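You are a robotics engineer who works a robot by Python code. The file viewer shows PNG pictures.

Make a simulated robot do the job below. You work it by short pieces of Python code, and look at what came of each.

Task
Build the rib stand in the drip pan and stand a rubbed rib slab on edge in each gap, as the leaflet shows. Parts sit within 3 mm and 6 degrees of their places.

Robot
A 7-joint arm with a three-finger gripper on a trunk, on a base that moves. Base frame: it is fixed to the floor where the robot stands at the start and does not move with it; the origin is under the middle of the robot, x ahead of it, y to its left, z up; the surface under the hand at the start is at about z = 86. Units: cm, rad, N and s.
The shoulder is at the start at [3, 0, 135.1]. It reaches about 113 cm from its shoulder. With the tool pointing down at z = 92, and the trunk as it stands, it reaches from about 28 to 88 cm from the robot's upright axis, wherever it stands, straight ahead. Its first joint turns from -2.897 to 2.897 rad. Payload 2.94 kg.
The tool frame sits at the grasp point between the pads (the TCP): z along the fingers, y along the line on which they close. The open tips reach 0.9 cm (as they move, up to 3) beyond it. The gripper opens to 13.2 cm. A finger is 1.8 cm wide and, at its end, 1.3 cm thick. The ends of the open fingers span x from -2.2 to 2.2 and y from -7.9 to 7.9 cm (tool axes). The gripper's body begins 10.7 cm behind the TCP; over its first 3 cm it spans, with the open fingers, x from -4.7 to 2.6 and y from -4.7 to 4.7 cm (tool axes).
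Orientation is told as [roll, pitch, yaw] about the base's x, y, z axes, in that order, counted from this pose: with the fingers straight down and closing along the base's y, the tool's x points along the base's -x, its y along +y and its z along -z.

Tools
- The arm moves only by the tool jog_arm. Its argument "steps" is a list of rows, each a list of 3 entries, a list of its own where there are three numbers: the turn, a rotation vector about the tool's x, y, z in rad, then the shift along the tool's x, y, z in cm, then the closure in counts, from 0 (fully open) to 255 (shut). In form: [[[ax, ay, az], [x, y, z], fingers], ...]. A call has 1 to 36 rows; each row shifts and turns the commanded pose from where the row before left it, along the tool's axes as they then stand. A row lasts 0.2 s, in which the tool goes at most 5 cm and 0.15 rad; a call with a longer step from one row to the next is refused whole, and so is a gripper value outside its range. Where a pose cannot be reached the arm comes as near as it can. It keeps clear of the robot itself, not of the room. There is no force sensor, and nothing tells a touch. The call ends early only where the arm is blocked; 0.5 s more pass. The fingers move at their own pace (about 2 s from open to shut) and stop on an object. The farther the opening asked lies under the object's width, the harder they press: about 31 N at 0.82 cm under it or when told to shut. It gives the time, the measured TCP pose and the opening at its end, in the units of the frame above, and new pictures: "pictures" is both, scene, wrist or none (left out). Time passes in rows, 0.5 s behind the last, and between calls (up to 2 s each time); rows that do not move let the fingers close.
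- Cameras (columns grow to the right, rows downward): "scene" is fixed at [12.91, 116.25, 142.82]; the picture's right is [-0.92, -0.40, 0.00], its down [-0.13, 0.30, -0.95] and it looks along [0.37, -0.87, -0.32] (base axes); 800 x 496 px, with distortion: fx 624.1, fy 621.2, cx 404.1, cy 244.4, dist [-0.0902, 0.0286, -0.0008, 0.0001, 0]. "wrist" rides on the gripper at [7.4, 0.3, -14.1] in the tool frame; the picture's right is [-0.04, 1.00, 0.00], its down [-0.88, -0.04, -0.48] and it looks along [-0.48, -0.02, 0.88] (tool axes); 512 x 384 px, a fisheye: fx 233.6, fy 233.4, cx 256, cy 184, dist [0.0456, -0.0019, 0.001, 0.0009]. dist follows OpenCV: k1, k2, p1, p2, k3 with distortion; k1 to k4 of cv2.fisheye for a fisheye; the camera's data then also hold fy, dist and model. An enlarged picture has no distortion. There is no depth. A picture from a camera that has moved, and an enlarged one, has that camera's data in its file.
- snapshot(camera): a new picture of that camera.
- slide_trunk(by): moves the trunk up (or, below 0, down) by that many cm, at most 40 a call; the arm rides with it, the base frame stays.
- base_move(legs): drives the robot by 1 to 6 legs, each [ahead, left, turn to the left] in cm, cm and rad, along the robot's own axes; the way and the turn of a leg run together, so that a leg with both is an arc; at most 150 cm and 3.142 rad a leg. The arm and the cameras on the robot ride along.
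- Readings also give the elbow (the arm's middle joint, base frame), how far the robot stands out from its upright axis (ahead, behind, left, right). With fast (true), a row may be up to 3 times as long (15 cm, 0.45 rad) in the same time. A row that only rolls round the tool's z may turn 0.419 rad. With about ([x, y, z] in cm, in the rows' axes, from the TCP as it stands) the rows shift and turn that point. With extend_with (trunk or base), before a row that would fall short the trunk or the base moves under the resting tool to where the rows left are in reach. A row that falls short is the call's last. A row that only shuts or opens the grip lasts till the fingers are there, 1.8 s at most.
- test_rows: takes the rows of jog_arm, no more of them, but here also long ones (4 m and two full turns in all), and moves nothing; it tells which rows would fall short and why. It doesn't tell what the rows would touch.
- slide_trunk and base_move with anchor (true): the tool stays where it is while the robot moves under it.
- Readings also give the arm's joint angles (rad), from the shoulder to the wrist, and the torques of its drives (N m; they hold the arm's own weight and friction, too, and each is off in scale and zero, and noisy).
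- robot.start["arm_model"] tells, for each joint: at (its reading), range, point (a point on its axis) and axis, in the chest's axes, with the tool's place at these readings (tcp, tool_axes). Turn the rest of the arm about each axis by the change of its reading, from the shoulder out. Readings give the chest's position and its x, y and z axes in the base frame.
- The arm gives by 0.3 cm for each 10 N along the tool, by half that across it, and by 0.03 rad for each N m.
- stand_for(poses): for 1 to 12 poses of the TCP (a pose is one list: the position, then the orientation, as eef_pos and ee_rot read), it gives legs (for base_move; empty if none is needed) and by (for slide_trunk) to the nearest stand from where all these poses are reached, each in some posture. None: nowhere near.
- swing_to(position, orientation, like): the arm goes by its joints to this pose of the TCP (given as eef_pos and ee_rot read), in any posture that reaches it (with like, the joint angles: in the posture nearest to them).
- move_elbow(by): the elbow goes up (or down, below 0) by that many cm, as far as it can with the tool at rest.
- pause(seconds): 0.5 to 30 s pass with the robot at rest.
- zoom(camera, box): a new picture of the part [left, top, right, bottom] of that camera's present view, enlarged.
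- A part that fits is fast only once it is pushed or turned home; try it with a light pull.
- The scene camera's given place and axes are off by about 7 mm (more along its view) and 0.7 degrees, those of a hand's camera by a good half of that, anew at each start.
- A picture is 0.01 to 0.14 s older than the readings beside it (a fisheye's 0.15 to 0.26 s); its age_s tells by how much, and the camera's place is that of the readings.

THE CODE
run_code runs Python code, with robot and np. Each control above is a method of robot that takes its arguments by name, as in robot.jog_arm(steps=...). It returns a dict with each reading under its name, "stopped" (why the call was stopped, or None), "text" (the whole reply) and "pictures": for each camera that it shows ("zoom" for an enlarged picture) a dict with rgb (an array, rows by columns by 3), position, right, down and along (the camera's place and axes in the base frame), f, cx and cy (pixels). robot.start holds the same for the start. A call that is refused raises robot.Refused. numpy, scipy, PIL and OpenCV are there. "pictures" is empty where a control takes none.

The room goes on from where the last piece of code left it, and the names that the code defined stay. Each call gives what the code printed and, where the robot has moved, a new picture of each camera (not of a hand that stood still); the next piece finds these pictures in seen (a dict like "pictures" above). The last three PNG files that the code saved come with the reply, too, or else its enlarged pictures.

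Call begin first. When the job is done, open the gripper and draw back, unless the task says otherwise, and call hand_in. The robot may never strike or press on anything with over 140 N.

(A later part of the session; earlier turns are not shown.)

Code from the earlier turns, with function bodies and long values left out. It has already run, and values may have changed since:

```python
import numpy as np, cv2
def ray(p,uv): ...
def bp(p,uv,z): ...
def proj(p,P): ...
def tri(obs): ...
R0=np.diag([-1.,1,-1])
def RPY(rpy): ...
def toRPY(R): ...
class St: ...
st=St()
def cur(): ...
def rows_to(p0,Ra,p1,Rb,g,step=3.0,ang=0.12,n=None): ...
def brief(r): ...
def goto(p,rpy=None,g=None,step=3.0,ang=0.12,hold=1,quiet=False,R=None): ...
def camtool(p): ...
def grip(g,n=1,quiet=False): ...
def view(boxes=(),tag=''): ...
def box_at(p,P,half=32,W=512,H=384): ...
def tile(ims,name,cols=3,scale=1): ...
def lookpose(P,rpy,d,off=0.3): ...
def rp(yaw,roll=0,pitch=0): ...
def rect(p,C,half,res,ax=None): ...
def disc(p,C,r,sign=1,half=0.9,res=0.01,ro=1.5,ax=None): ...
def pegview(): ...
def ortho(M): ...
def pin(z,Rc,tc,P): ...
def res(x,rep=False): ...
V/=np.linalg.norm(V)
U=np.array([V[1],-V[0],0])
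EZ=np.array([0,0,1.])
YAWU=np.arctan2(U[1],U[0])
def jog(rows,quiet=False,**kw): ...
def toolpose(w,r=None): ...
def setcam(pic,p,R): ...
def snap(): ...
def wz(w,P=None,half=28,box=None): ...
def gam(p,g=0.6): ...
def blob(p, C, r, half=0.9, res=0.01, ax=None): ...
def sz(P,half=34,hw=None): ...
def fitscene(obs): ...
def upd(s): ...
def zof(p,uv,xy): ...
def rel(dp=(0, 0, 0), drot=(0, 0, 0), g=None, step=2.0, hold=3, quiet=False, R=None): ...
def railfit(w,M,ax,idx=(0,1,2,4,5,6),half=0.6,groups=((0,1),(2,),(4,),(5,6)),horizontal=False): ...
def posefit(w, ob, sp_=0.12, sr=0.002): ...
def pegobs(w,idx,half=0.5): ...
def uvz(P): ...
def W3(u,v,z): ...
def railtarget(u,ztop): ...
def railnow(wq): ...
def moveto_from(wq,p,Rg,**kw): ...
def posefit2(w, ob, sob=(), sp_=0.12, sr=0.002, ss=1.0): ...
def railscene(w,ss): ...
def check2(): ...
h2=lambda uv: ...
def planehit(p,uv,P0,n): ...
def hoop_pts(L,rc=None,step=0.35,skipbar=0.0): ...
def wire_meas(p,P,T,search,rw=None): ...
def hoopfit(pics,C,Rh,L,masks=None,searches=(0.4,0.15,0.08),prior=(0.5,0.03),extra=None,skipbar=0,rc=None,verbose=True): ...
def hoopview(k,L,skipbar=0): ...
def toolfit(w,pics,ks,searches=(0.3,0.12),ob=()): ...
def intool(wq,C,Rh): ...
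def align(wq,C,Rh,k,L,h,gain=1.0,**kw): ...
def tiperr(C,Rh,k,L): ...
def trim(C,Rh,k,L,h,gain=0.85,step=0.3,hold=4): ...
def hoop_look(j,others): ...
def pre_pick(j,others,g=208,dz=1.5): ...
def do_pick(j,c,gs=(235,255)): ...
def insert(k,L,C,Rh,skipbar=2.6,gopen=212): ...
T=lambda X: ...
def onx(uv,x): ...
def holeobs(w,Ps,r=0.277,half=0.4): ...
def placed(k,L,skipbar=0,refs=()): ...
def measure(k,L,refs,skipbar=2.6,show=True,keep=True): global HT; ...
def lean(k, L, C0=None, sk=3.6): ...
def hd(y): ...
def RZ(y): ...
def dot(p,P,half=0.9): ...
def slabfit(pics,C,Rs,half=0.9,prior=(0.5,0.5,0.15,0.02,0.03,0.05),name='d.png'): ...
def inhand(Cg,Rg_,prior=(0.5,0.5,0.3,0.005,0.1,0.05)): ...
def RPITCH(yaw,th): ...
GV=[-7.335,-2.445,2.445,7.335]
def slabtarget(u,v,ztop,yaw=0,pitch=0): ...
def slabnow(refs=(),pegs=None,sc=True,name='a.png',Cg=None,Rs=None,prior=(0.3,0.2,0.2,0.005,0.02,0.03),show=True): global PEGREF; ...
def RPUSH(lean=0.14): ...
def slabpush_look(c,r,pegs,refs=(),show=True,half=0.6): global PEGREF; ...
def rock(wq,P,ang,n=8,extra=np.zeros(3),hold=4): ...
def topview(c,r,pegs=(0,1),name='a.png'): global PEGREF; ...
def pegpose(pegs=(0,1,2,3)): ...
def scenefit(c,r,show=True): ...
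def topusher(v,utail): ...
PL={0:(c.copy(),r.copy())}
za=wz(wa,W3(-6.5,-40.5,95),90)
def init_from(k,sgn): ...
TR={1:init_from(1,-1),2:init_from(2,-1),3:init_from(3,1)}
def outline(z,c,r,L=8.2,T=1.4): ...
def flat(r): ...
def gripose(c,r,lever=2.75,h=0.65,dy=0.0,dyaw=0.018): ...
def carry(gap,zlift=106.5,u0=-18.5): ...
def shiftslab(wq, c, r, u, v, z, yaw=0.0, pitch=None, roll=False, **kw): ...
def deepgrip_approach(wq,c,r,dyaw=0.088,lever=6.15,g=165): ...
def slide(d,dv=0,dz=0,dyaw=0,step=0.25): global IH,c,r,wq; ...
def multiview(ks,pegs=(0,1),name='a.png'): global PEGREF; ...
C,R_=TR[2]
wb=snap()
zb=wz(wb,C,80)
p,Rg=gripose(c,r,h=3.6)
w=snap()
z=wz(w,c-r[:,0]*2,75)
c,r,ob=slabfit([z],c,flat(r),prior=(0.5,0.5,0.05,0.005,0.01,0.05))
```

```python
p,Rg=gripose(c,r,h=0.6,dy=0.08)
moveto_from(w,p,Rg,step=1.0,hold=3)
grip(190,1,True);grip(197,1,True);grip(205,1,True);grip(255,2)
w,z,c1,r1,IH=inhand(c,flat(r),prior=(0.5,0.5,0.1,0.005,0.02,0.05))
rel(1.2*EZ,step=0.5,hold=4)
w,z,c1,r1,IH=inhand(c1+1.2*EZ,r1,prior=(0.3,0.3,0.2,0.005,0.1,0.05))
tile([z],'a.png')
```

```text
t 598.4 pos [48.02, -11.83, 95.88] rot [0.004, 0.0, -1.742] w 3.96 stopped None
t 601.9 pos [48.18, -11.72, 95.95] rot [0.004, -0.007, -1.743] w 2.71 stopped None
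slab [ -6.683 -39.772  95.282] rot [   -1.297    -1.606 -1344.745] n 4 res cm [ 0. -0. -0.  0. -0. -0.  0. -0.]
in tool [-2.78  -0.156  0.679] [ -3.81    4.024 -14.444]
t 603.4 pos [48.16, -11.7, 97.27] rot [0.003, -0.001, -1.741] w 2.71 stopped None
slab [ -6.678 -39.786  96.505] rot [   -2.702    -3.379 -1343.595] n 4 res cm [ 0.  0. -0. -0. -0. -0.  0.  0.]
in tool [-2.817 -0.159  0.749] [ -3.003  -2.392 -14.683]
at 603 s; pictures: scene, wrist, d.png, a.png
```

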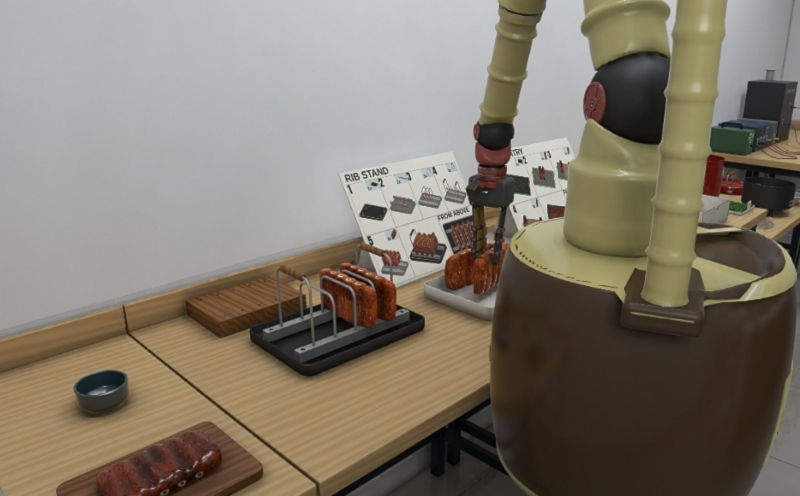

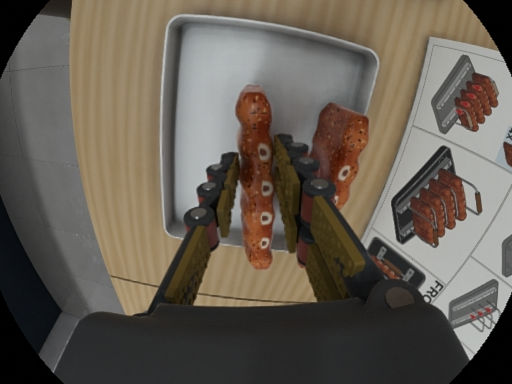

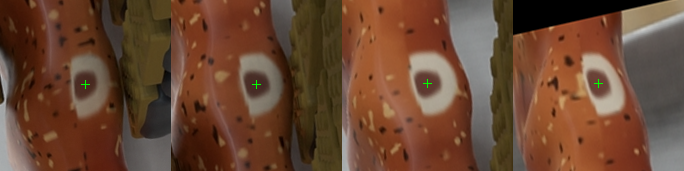

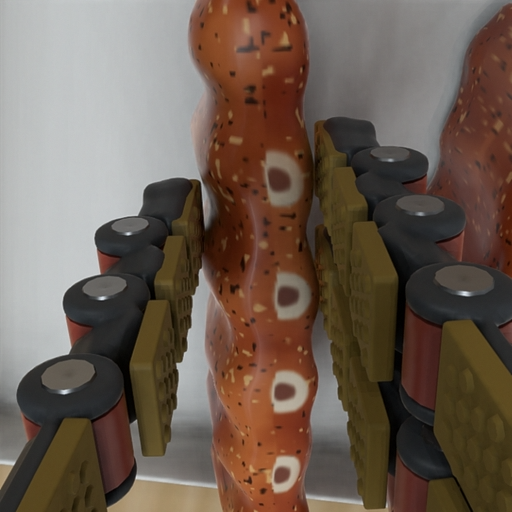

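```python
carry(2)
w=snap();w,z,c1,r1,IH=inhand(w['tp']+w['tR']@IH[0],w['tR']@IH[1],prior=(0.3,0.3,0.2,0.005,0.1,0.05))
wq,c,r,_=slabnow(pegs=[0,1])
```

```text
t 615.5 pos [52.44, 29.4, 101.52] rot [0.002, 0.004, -0.398] w 2.71 stopped None
slab [-16.875   2.301 100.832] rot [-1.047  2.343  0.481] n 4 res cm [ 0.  0. -0.  0. -0. -0.  0.  0.]
in tool [-2.822 -0.152  0.738] [ -3.     -1.927 -14.018]
weak peg 1 0.31 0.37
posefit d [ 0.016 -0.025  0.028] [-0.235 -0.11   0.034] res (sigma) [-0.  0.]
by grip [-16.851   2.285 100.861] [-1.218  2.148  0.514]
slab [-16.907   2.285 100.982] rot [-1.239 11.551 -0.062] n 6 res cm [0.01 0.   0.01 0.02 0.01 0.02 0.01 0.02 0.04 0.02 0.02 0.03]
tcp [-19.672   2.395 101.611] in tool [-2.766 -0.152  0.618]
at 616 s; pictures: scene, wrist, d.png, a.png
```

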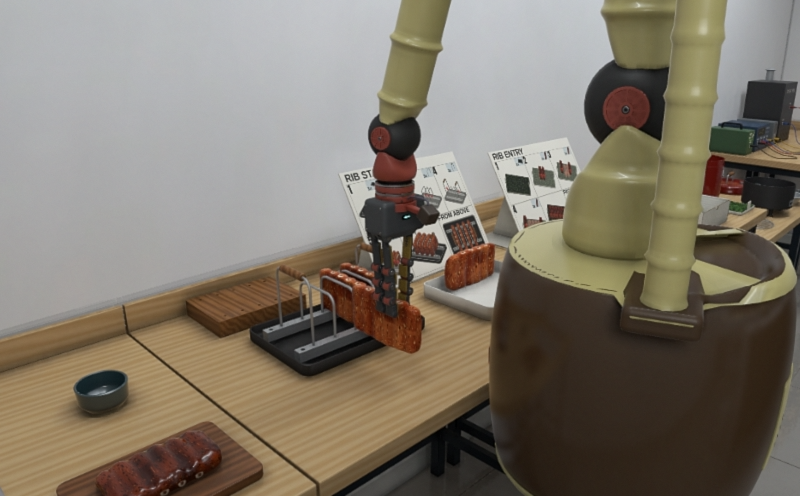

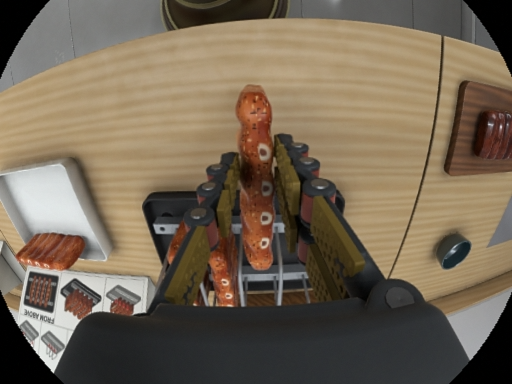

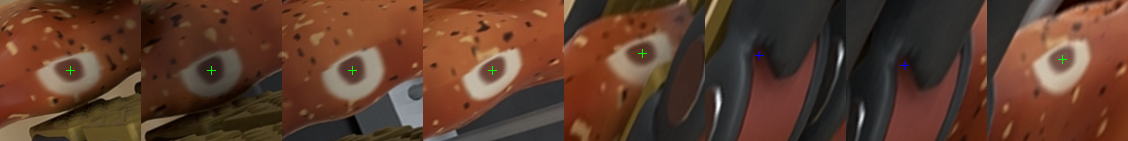

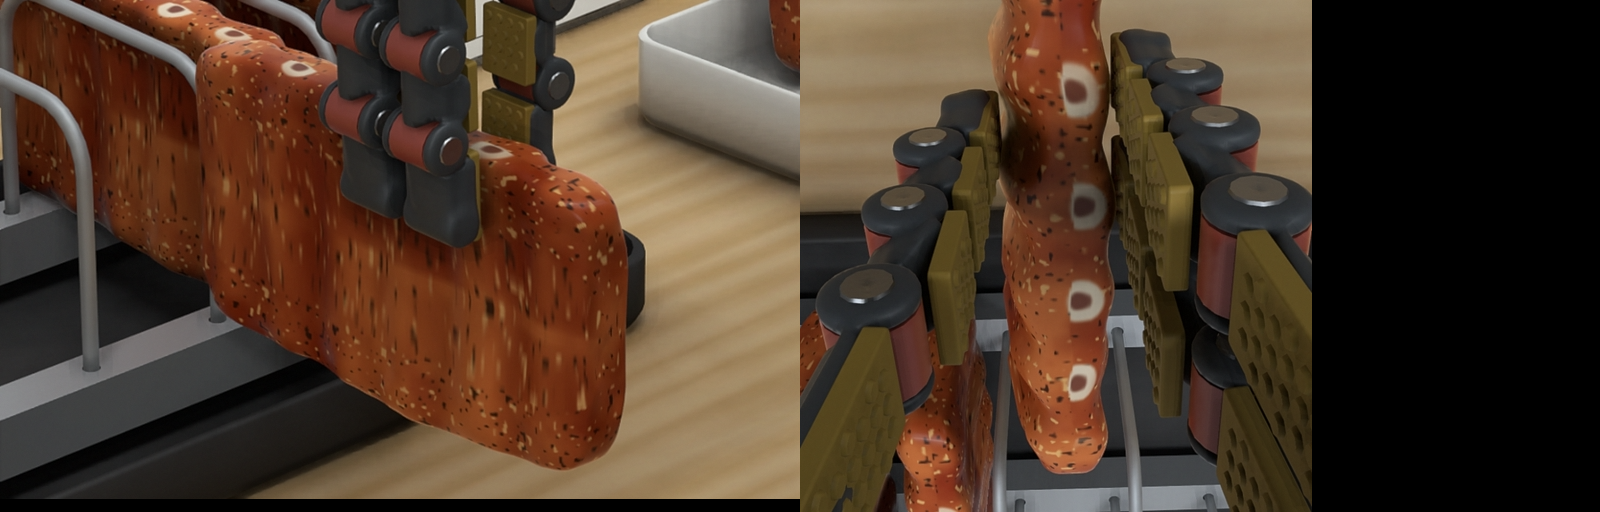

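```python
c,r=_  # pose by grip
shiftslab(wq,c,r,-15.5,GV[2]+0.1,98.7,yaw=-0.005,pitch=0.0,step=0.8,hold=2,quiet=True)
rel(4.5*U,step=0.75,hold=4)
wq,c,r,_=slabnow(pegs=[0,1])
```

```text
t 619.0 pos [57.9, 27.41, 99.38] rot [0.001, -0.001, -0.406] w 2.71 stopped None
weak peg 1 0.33 0.32
posefit d [ 0.013 -0.035  0.034] [-0.259 -0.053  0.044] res (sigma) [-0.  0.]
by grip [-11.079   2.561  98.709] [-1.912 -3.55  -7.538]
slab [-11.076   2.568  98.73 ] rot [-1.918  2.373 -7.571] n 6 res cm [0.02 0.02 0.01 0.02 0.01 0.01 0.01 0.01 0.04 0.02 0.03 0.01]
tcp [-13.903   2.694  99.443] in tool [-2.826 -0.146  0.717]
at 619 s; pictures: scene, wrist, d.png, a.png
```

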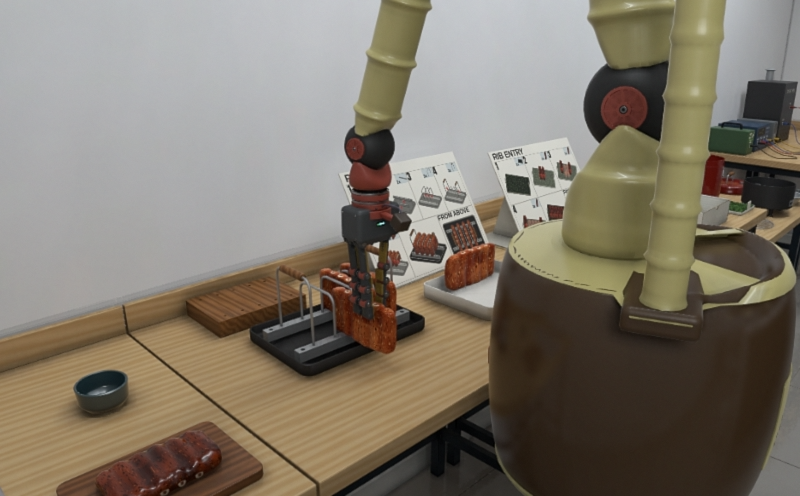

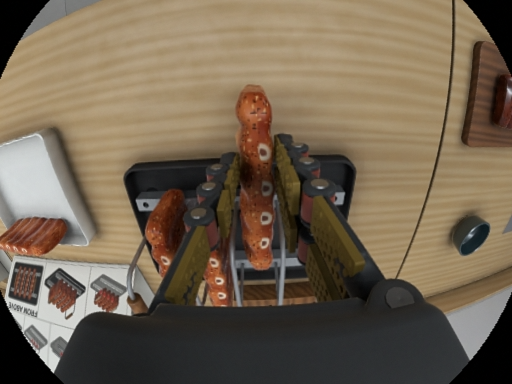

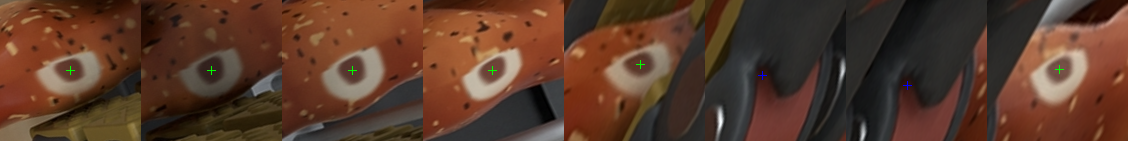

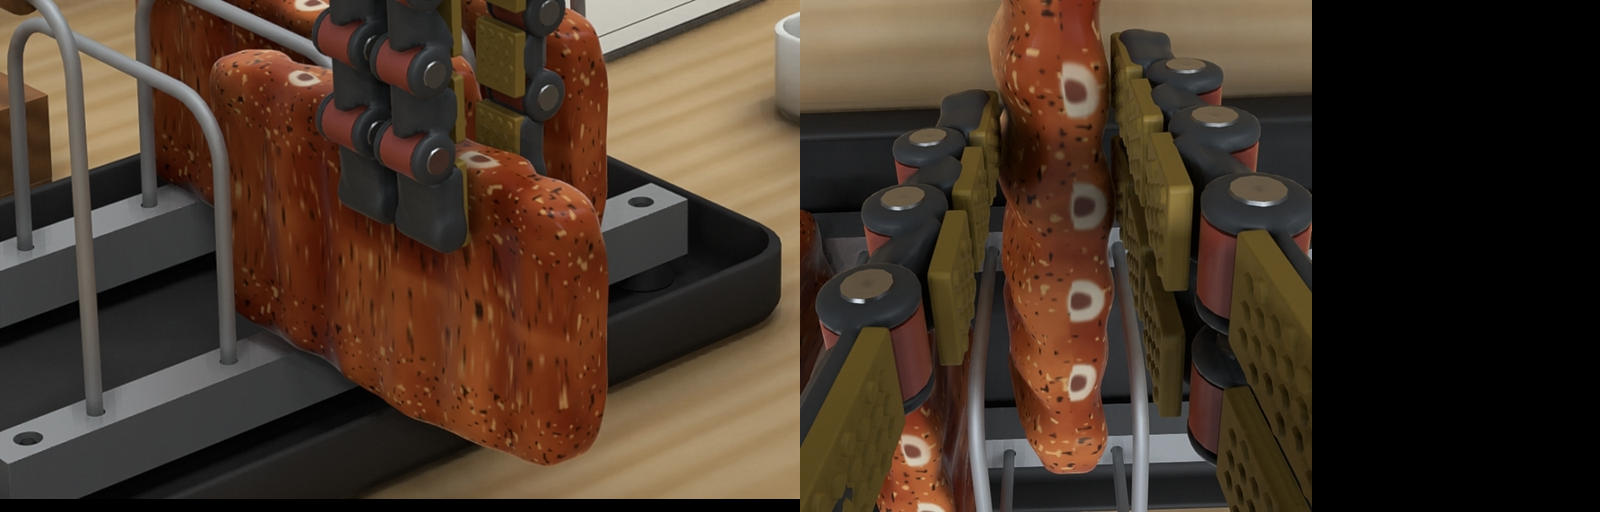

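```python
shiftslab(wq,c,r,-5.8,GV[2]+0.15,98.55,yaw=-0.005,pitch=0.0,step=0.6,hold=4);print(st.r['joint torques'])
wq,c,r,_=slabnow(pegs=[0,1],show=False)
q=uvz(c);rel((98.1-0.15-q[2])*EZ+np.clip(GV[2]+0.15-q[1],-0.15,0.15)*V+np.clip(-5.78-q[0],-0.2,0.2)*U,step=0.15,hold=4);print(st.r['joint torques'])
wq,c,r,_=slabnow(pegs=[0,1])
```

```text
t 621.7 pos [62.94, 25.29, 99.3] rot [0.001, -0.001, -0.406] w 2.71 stopped None
[0.49, -32.04, -12.57, -8.74, -0.28, -0.11, -0.17]
weak peg 0 0.59 0.33
posefit d [0.007 0.01  0.005] [ 0.039 -0.028  0.005] res (sigma) [0. 0.]
by grip [-5.698  2.675 98.493] [-1.07  -3.015 -8.157]
slab [-5.739  2.675 98.579] rot [-1.055  4.641 -8.228] n 6 res cm [0.01 0.   0.01 0.02 0.   0.02 0.01 0.02 0.03 0.01 0.02 0.02]
tcp [-8.521  2.81  99.228] in tool [-2.78  -0.152  0.652]
t 623.6 pos [62.93, 25.23, 98.77] rot [-0.001, -0.002, -0.406] w 2.71 stopped None
[0.49, -30.65, -11.9, -7.33, -0.31, -0.61, -0.09]
weak peg 0 0.6 0.32
posefit d [-0.023 -0.046 -0.022] [-0.166  0.101 -0.035] res (sigma) [-0. -0.]
by grip [-5.68   2.591 97.989] [-3.709 -5.012 -8.117]
slab [-5.751  2.585 98.111] rot [-3.676  3.237 -8.446] n 6 res cm [ 0.01 -0.01  0.    0.01 -0.    0.02  0.    0.02  0.01  0.    0.01  0.02]
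tcp [-8.506  2.727 98.719] in tool [-2.751 -0.158  0.616]
at 624 s; pictures: scene, wrist, d.png, a.png
```

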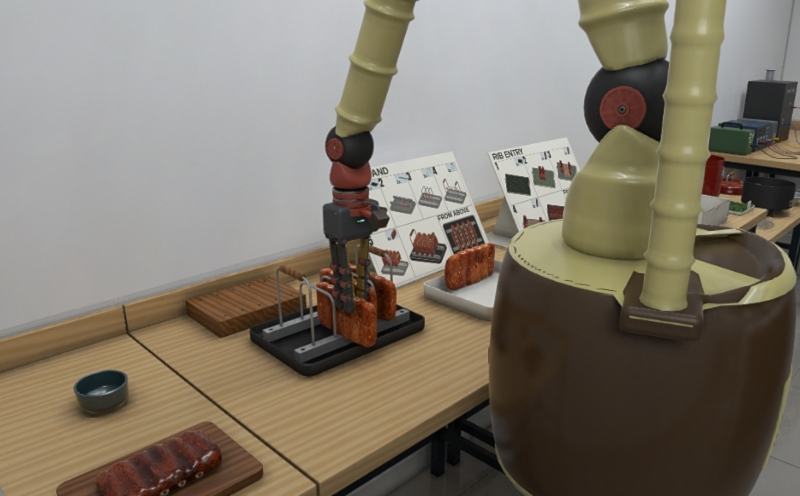

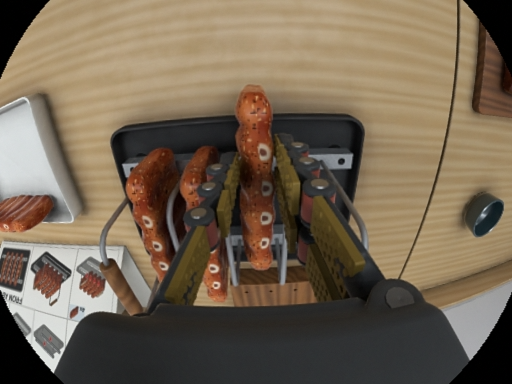

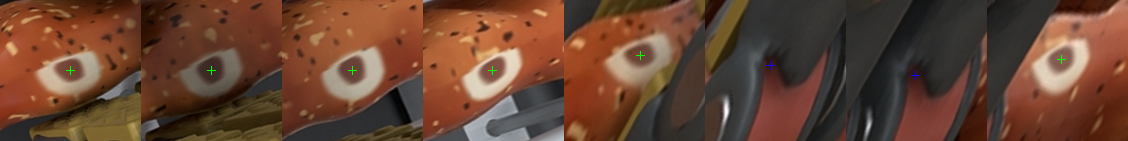

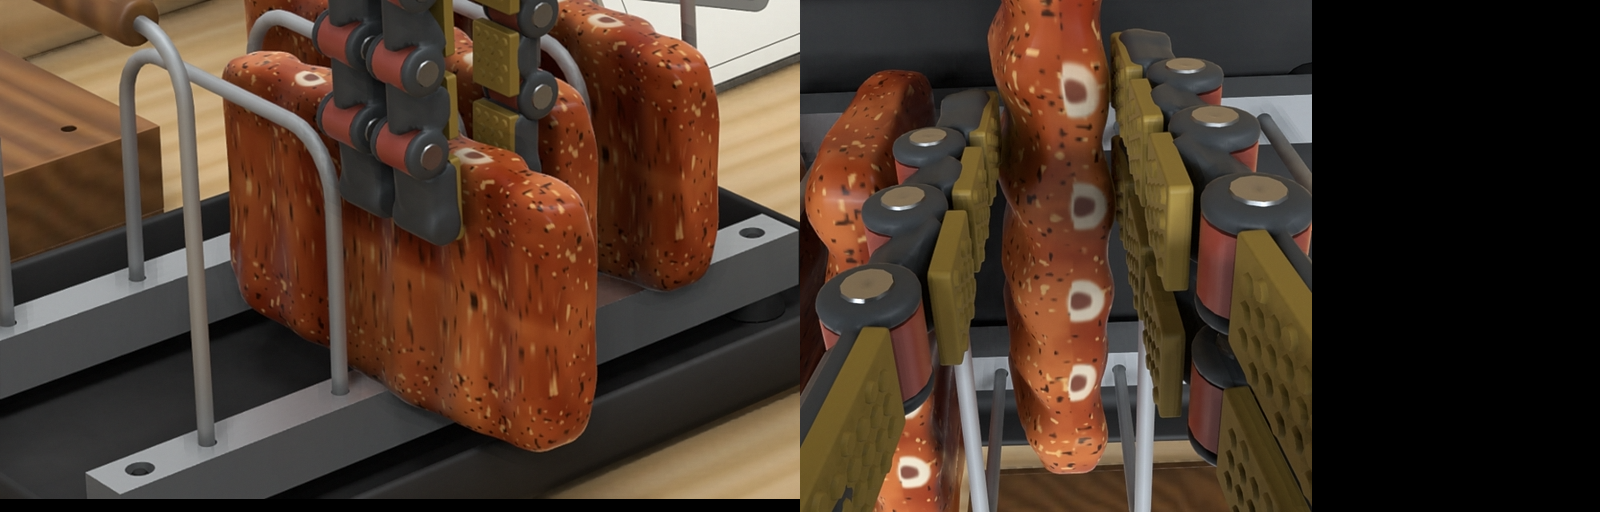

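```python
rel(-0.05*EZ,hold=1,quiet=True)
for g in (212,205,197): grip(g,2,True)
grip(190,3)
wq,c,r,_=slabnow(pegs=[0,1],Cg=c,Rs=r)
```

```text
t 627.5 pos [62.81, 25.16, 98.43] rot [0.002, -0.005, -0.402] w 3.32 stopped None
weak peg 0 0.61 0.41
posefit d [-0.01   0.028 -0.   ] [0.071 0.025 0.071] res (sigma) [ 0. -0.]
slab [-5.716  2.574 98.087] rot [-3.719 -2.06  -4.549] n 6 res cm [0.02 0.03 0.01 0.02 0.01 0.01 0.01 0.   0.04 0.02 0.03 0.01]
tcp [-8.582  2.669 98.486] in tool [-2.862 -0.129  0.413]
at 628 s; pictures: scene, wrist, d.png, a.png
```

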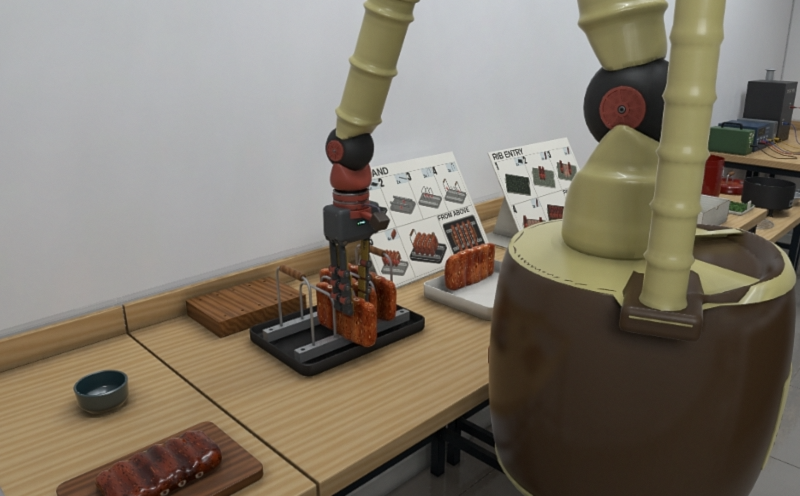

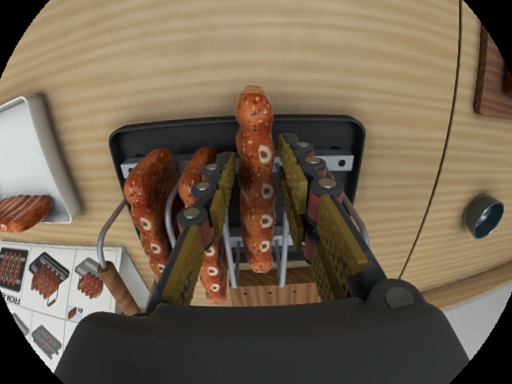

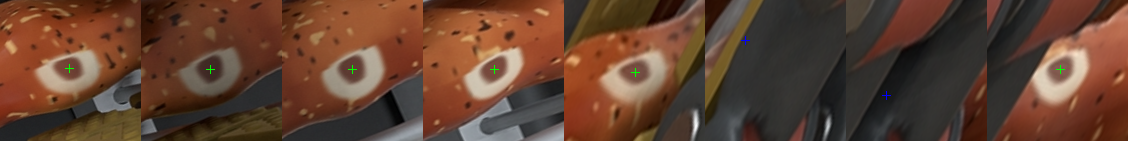

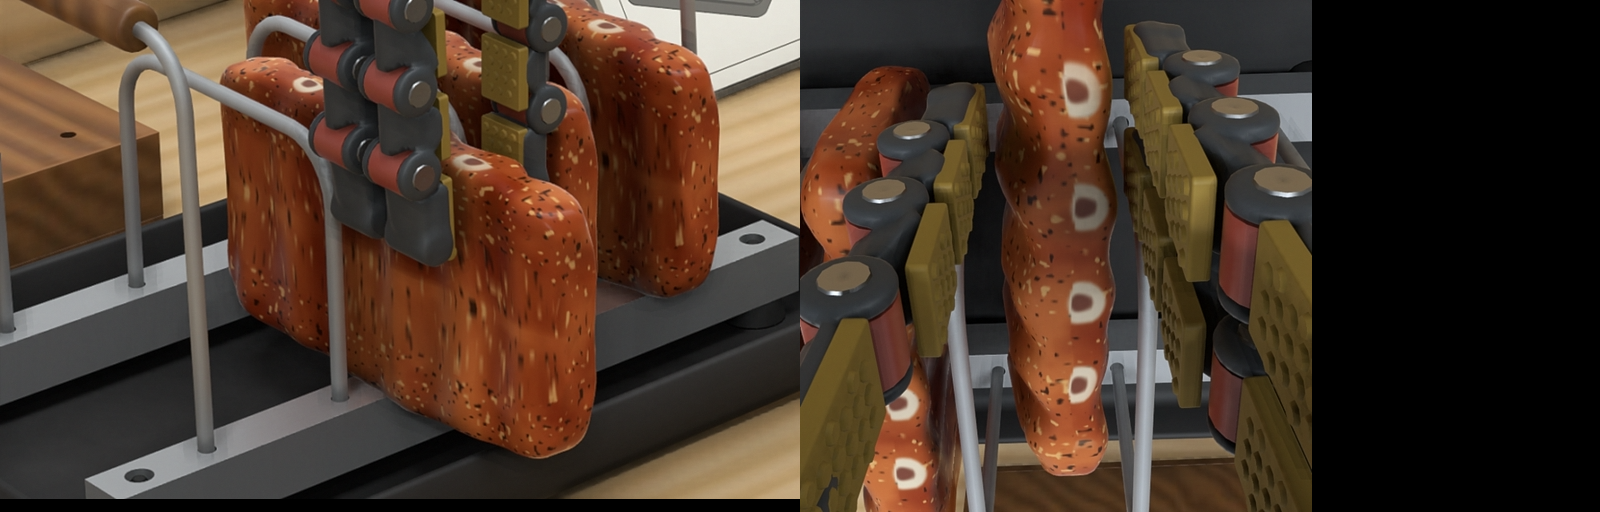

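```python
deepgrip_approach(wq,c,r,dyaw=0.105)
cb,rb=c.copy(),r.copy()
wq,c,r,_=slabnow(pegs=[1],Cg=c,Rs=r)
print('wanted tcp',uvz(gripose(c,r,lever=6.15,h=-4.9,dy=0.0)[0]))
```

```text
t 633.1 pos [59.86, 26.3, 93.23] rot [0.001, -0.005, -0.311] w 4.62 stopped None
weak peg 1 0.22 0.41
slab [-5.654  2.552 98.026] rot [ -3.751 -16.564  -3.092] n 5 res cm [-0.    0.01  0.    0.01  0.01  0.02  0.01  0.03  0.01 -0.  ]
tcp [-11.737   2.526  93.24 ] in tool [-6.082 -0.582 -4.751]
wanted tcp [-11.804   2.571  93.126]
at 633 s; pictures: scene, wrist, d.png, a.png
```

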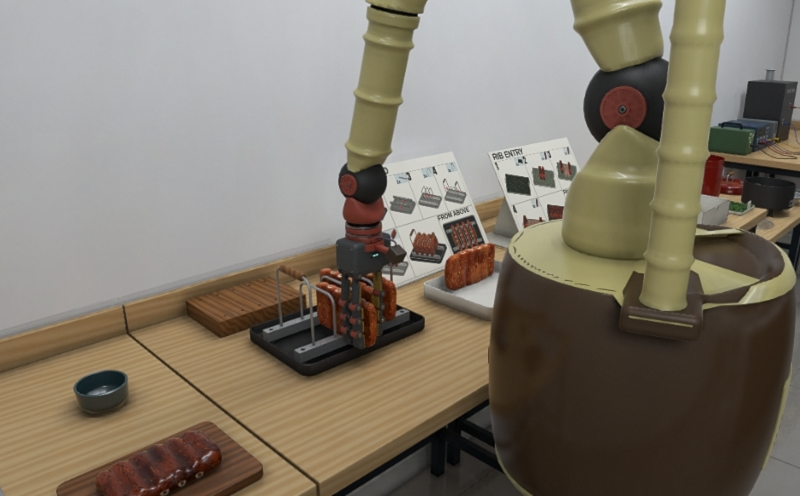

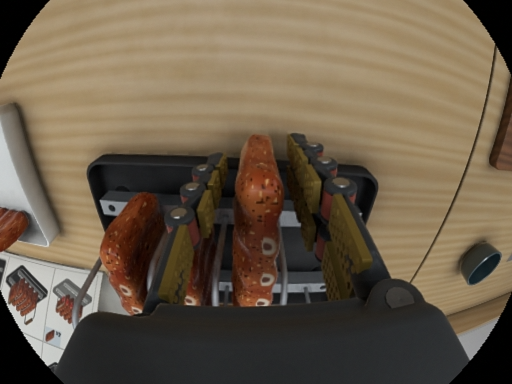

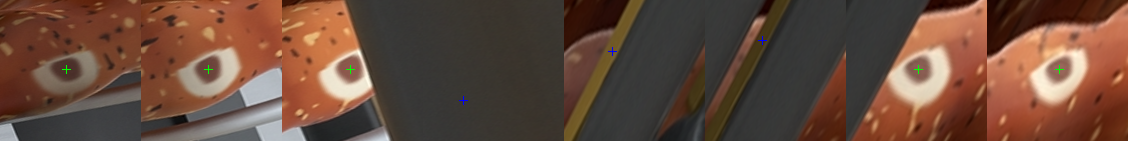

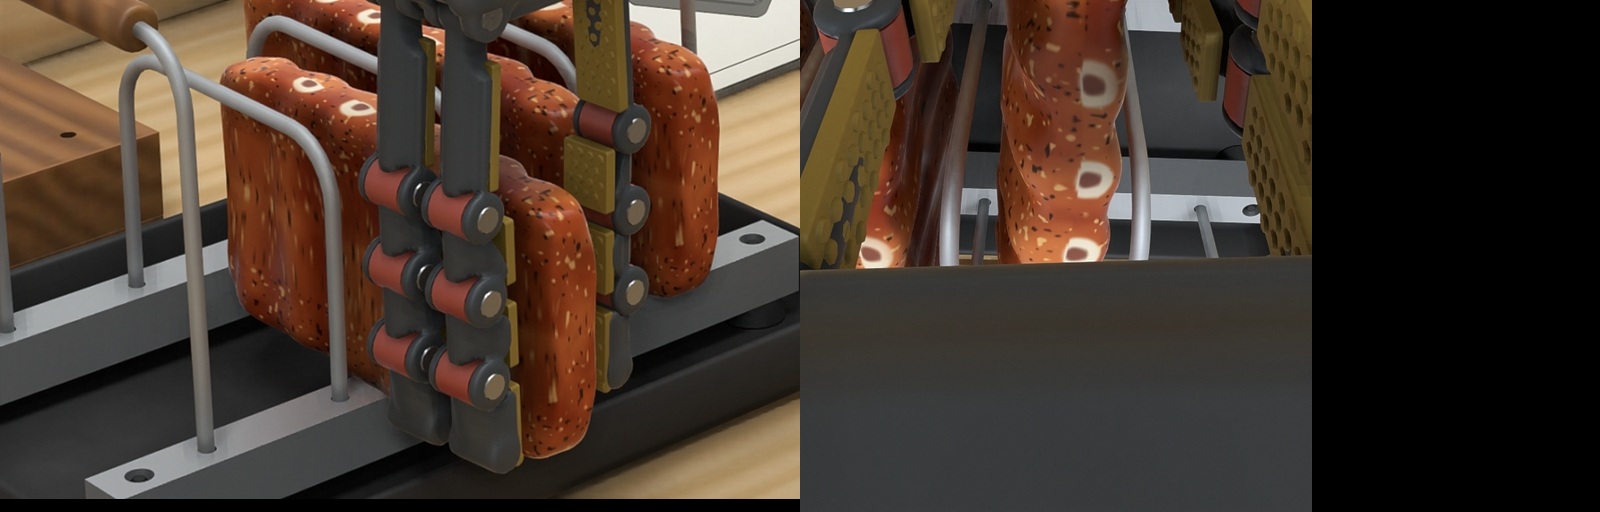

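```python
rel(0.05*V-0.08*U,hold=2,quiet=True)
for g in (182,190,197,204): grip(g,1,True)
grip(255,2);print(st.r['joint torques'])
wq,c,r,_=slabnow(pegs=[0,1],Cg=cb,Rs=rb)
IH=(wq['tR'].T@(c-wq['tp']),wq['tR'].T@r)
def slide(d,dv=0,dz=0,dyaw=0,step=0.25,pegs=[0,1]):
    global wq,c,r,IH
    rel(d*U+dv*V+dz*EZ,drot=[0,0,dyaw],step=step,hold=4);print(st.r['joint torques'])
    wq,c,r,_=slabnow(pegs=pegs,prior=(0.4,0.3,0.3,0.005,0.06,0.04))
    IH=(wq['tR'].T@(c-wq['tp']),wq['tR'].T@r)
```

```text
t 638.7 pos [59.75, 26.35, 93.15] rot [0.0, -0.002, -0.309] w 2.58 stopped None
[0.72, -30.47, -11.43, -5.75, -0.12, 0.0, -0.14]
weak peg 1 0.68 0.65
posefit d [0.101 0.001 0.036] [-0.161 -0.109  0.45 ] res (sigma) [0. 0.]
slab [-5.671  2.565 98.042] rot [ -3.807 -17.499  -2.581] n 4 res cm [-0.01  0.    0.01  0.02  0.02  0.03 -0.   -0.01]
tcp [-11.719   2.55   93.193] in tool [-6.029 -0.61  -4.834]
at 639 s; pictures: scene, wrist, d.png, a.png
```

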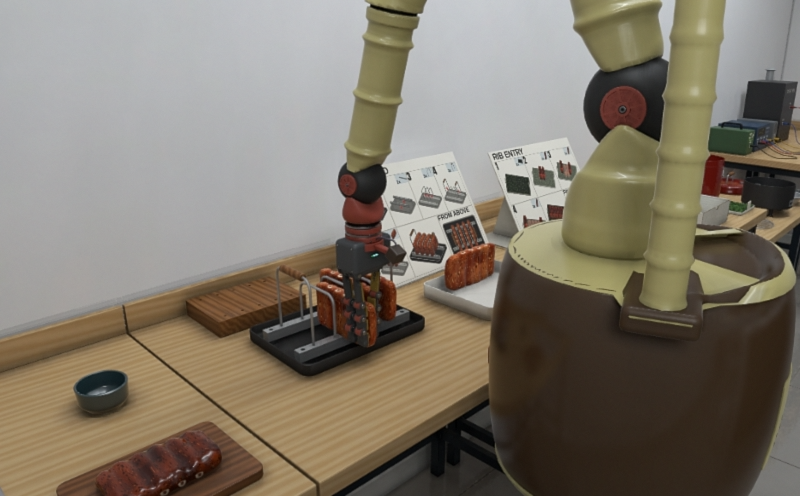

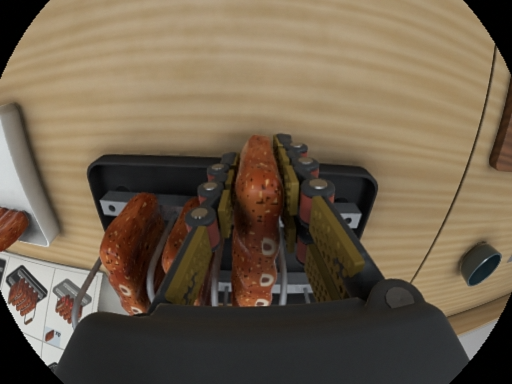

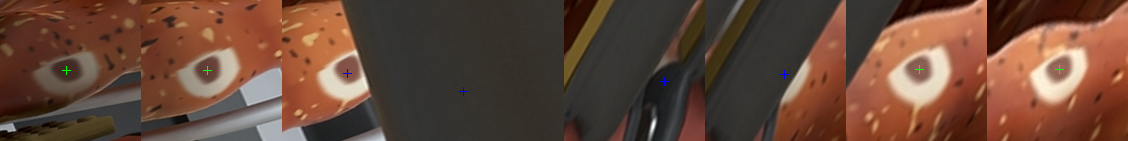

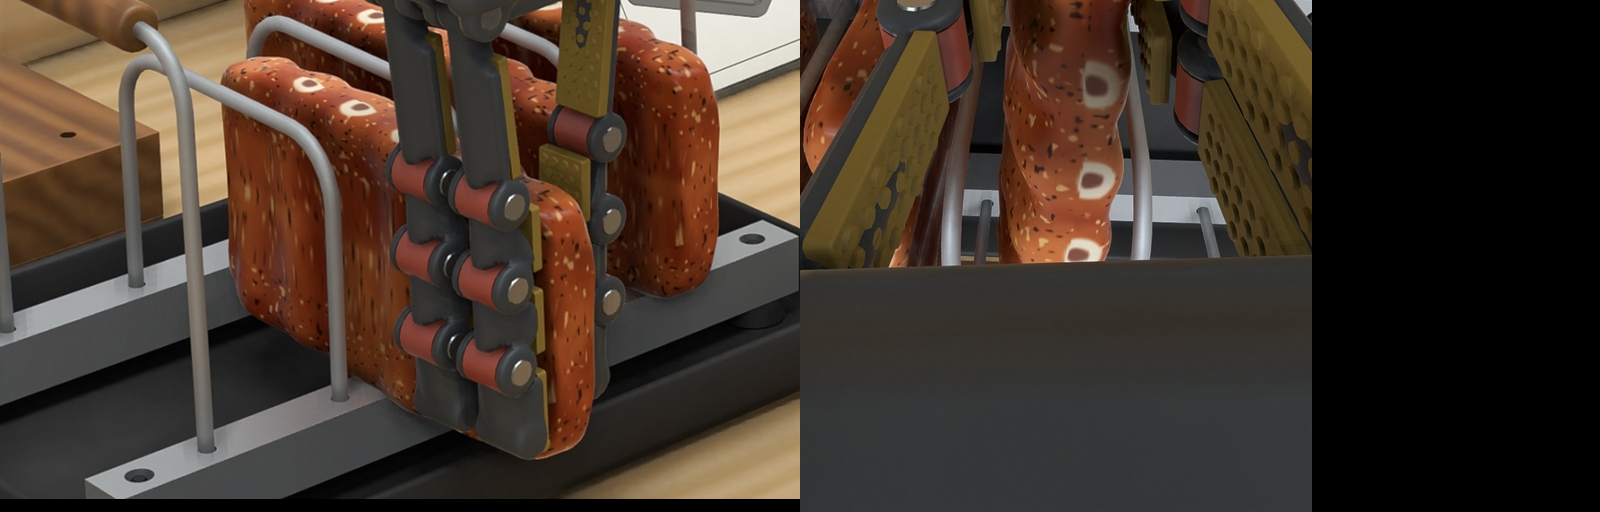

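```python
slide(1.3,0.23,-0.22,-0.015)
```

```text
t 640.8 pos [61.04, 26.3, 93.17] rot [0.0, -0.003, -0.331] w 2.58 stopped None
[0.02, -29.64, -10.45, -6.83, -0.23, -0.89, -0.26]
posefit d [ 0.073 -0.036  0.096] [-0.409 -0.066  0.398] res (sigma) [-0.  0.  0. -0.]
by grip [-4.479  2.873 98.051] [ -3.462 -17.897 -23.273]
slab [-4.572  2.9   98.087] rot [ -3.52  -26.084 -25.123] n 4 res cm [-0.    0.    0.    0.    0.01  0.02 -0.   -0.01]
tcp [-10.524   2.986  93.2  ] in tool [-5.939 -0.576 -4.871]
at 641 s; pictures: scene, wrist, d.png, a.png
```

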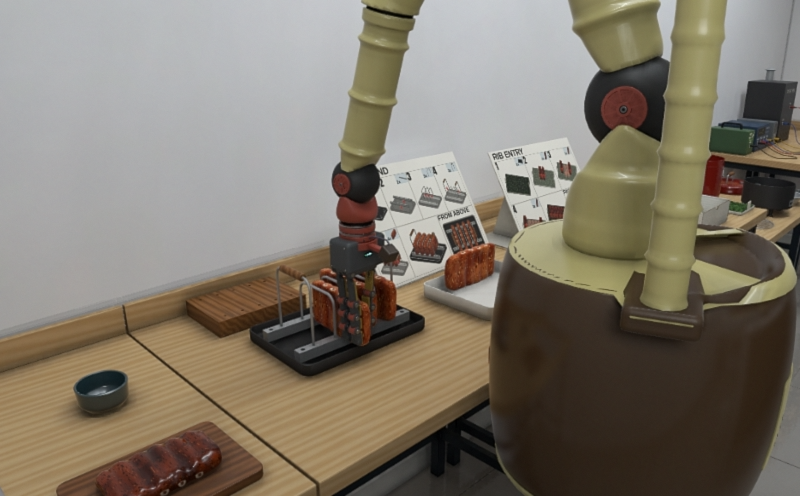

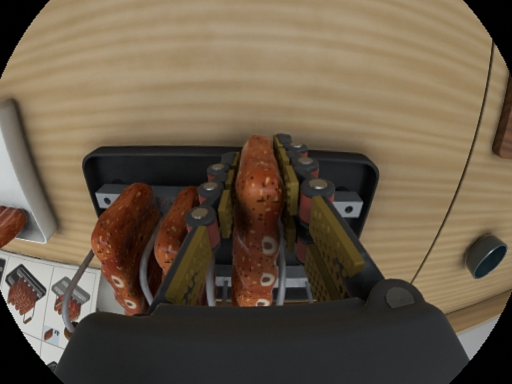

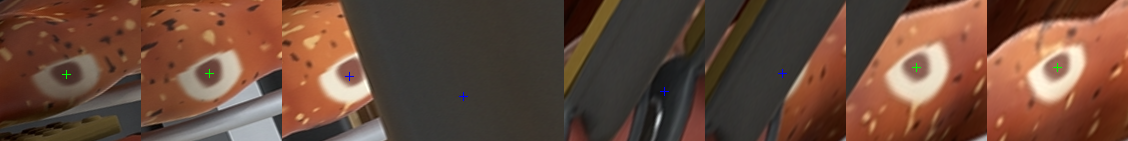

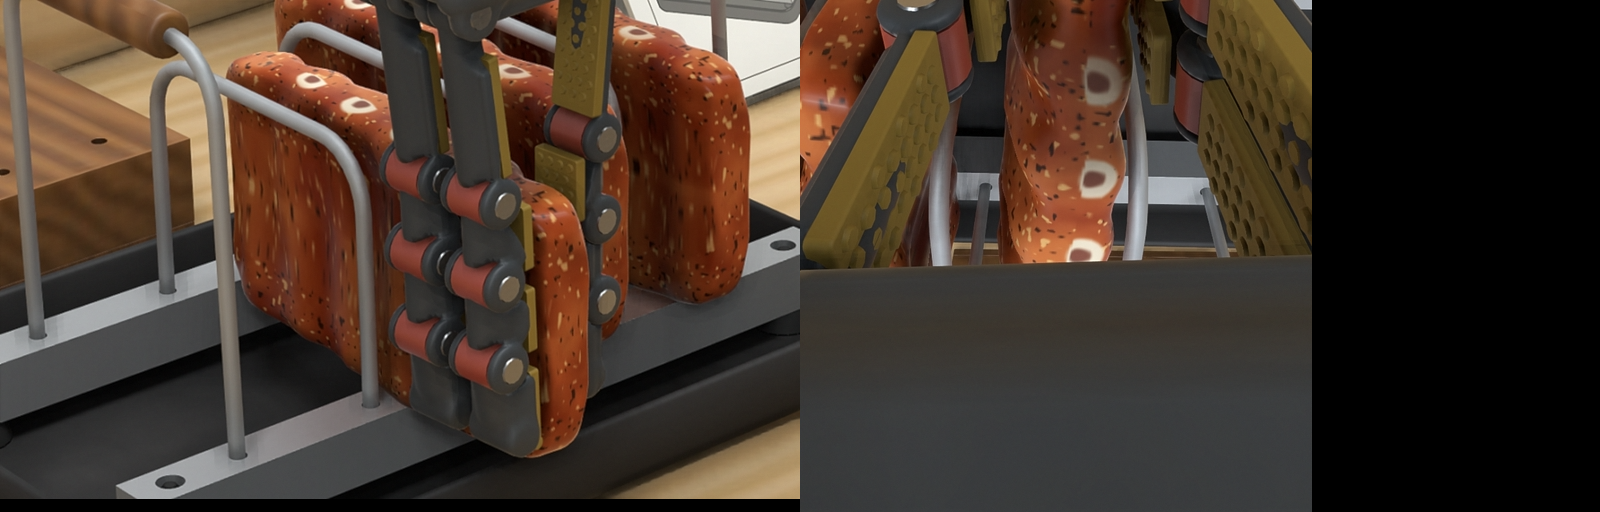

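```python
slide(1.2,-0.15,0.0,0.0)
```

```text
t 642.7 pos [62.14, 25.62, 93.22] rot [0.002, -0.003, -0.329] w 2.58 stopped None
[0.27, -28.99, -10.22, -7.27, -0.31, -1.18, -0.13]
posefit d [ 0.055  0.094 -0.001] [ 0.258 -0.127  0.254] res (sigma) [0. 0. 0. 0.]
by grip [-3.359  2.777 98.104] [ -1.637 -25.941 -22.696]
slab [-3.37   2.79  98.107] rot [ -1.677 -30.076 -22.256] n 4 res cm [-0.    0.    0.01  0.    0.01  0.02 -0.   -0.01]
tcp [-9.312  2.858 93.218] in tool [-5.928 -0.562 -4.874]
at 643 s; pictures: scene, wrist, d.png, a.png
```

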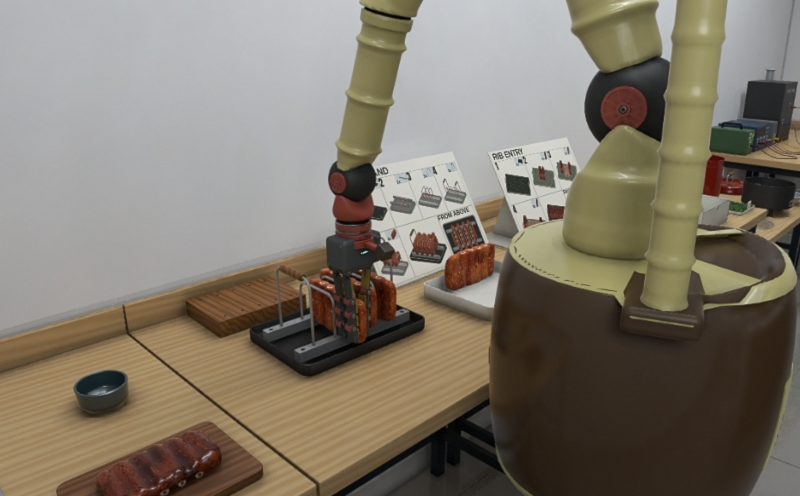

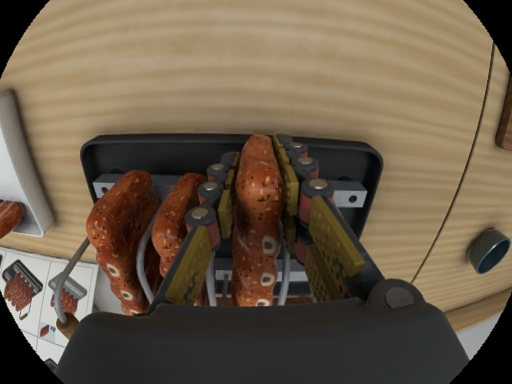

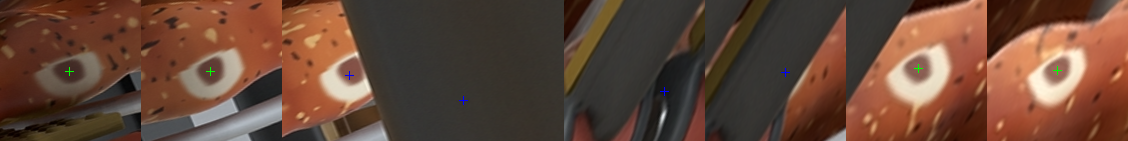

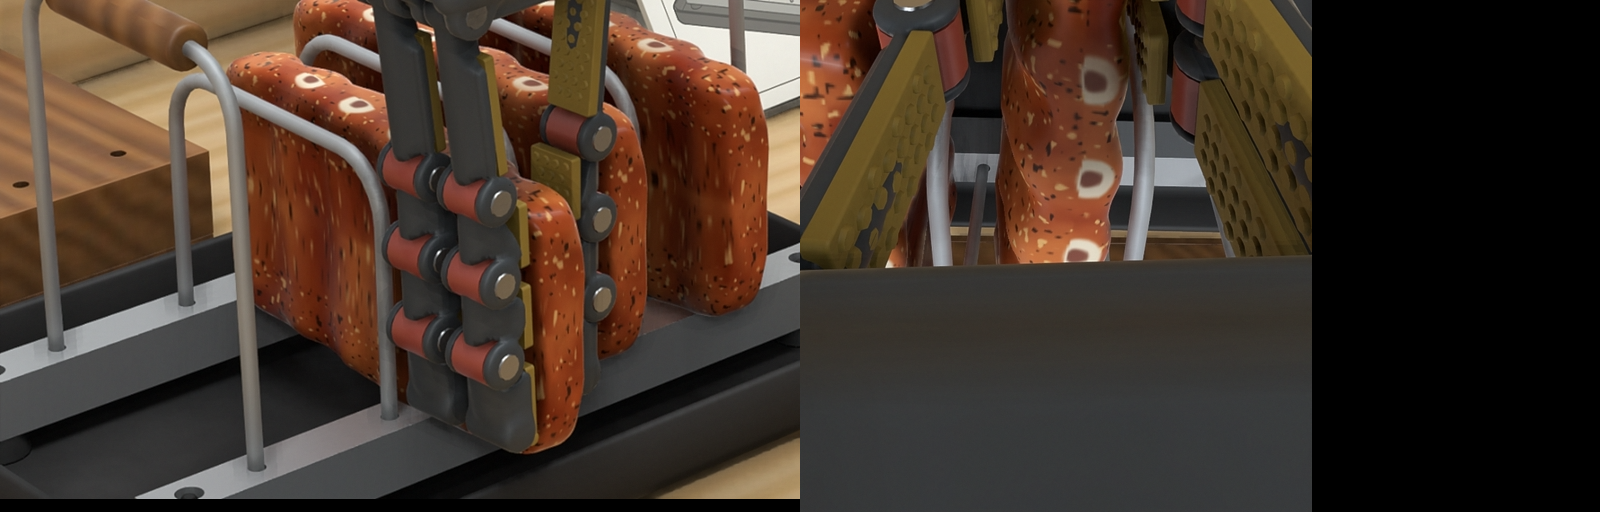

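```python
slide(1.08,-0.05,0.05,-0.003,step=0.2)
```

```text
t 644.8 pos [63.33, 25.23, 93.24] rot [0.003, -0.001, -0.329] w 2.58 stopped None
[1.18, -30.04, -10.16, -5.71, -0.33, -1.13, -0.19]
weak peg 0 0.52 0.32
posefit d [-0.025 -0.055 -0.034] [-0.131  0.085 -0.043] res (sigma) [-0. -0.]
by grip [-2.205  2.785 98.062] [ -0.792 -28.204 -23.388]
slab [-2.169  2.742 98.07 ] rot [ -0.593 -13.697 -28.705] n 4 res cm [-0.   -0.01  0.01  0.02  0.01  0.02 -0.   -0.01]
tcp [-8.156  2.864 93.184] in tool [-5.96  -0.608 -4.882]
at 645 s; pictures: scene, wrist, d.png, a.png
```

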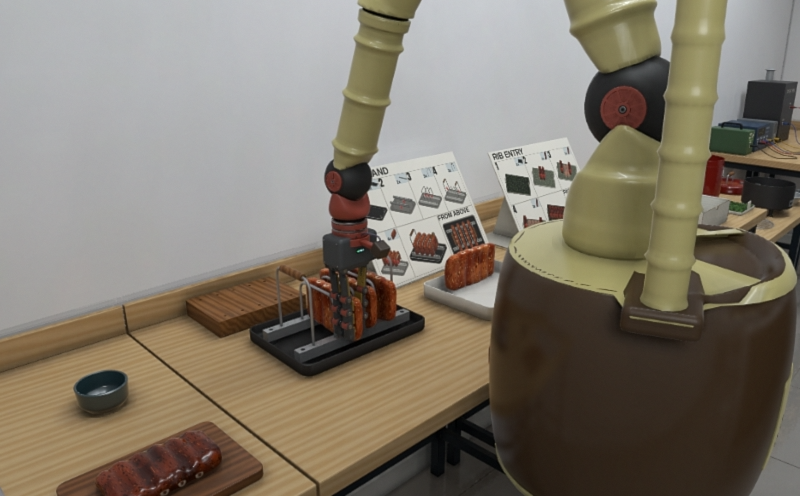

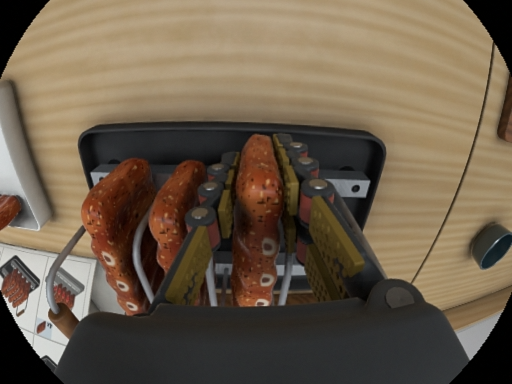

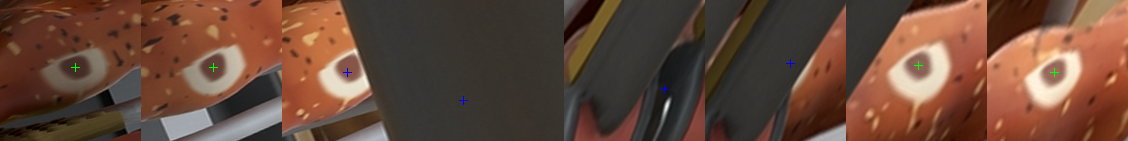

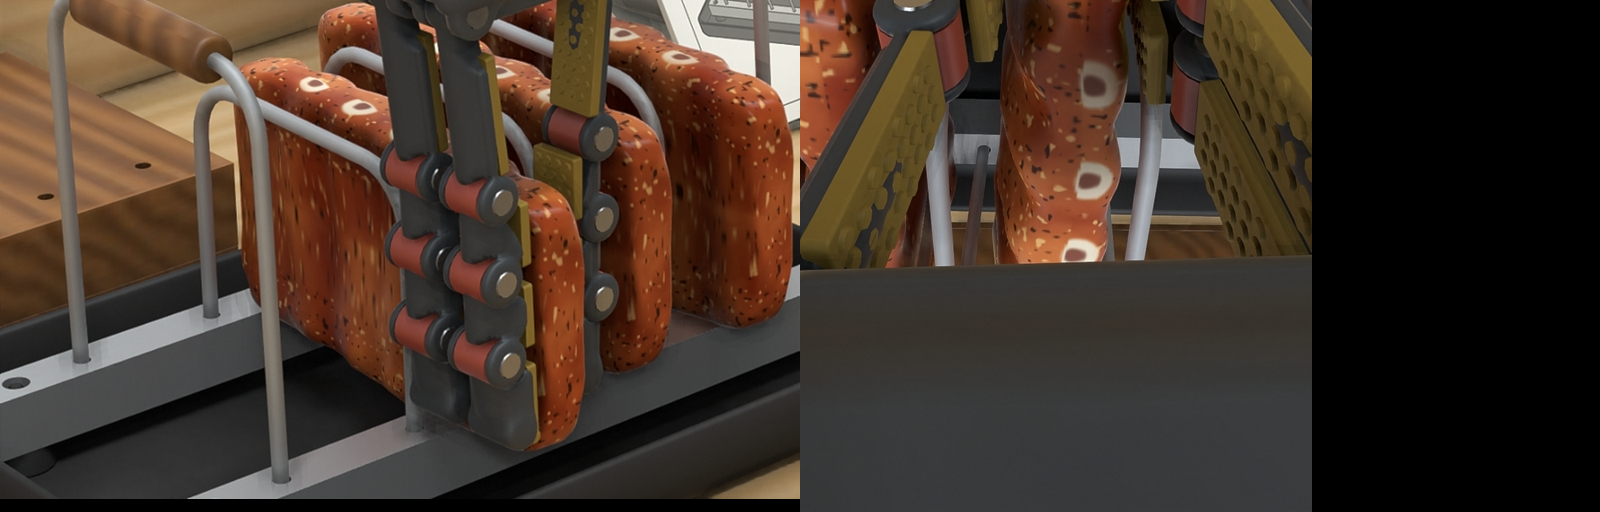

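```python
rel(0.12*EZ-0.04*U-0.05*V,step=0.1,hold=2,quiet=True)
for g in (214,207,201): grip(g,2,True)
grip(194,3);print(st.r['joint torques'])
wq,c,r,_=slabnow(pegs=[0,1],Cg=c,Rs=r,prior=(0.4,0.3,0.3,0.005,0.06,0.04))
```

```text
t 648.8 pos [63.16, 24.91, 93.28] rot [0.002, 0.001, -0.329] w 3.19 stopped None
[0.26, -32.44, -11.33, -6.13, -0.34, -0.14, -0.26]
weak peg 0 0.52 0.33
posefit d [0.054 0.032 0.048] [ 0.139 -0.145 -0.058] res (sigma) [0. 0.]
slab [-2.075  2.599 98.048] rot [ -0.438  -8.893 -29.035] n 4 res cm [-0.    0.01  0.01 -0.02  0.01  0.01 -0.   -0.01]
tcp [-8.202  2.659 93.286] in tool [-6.1   -0.561 -4.763]
at 649 s; pictures: scene, wrist, d.png, a.png
```

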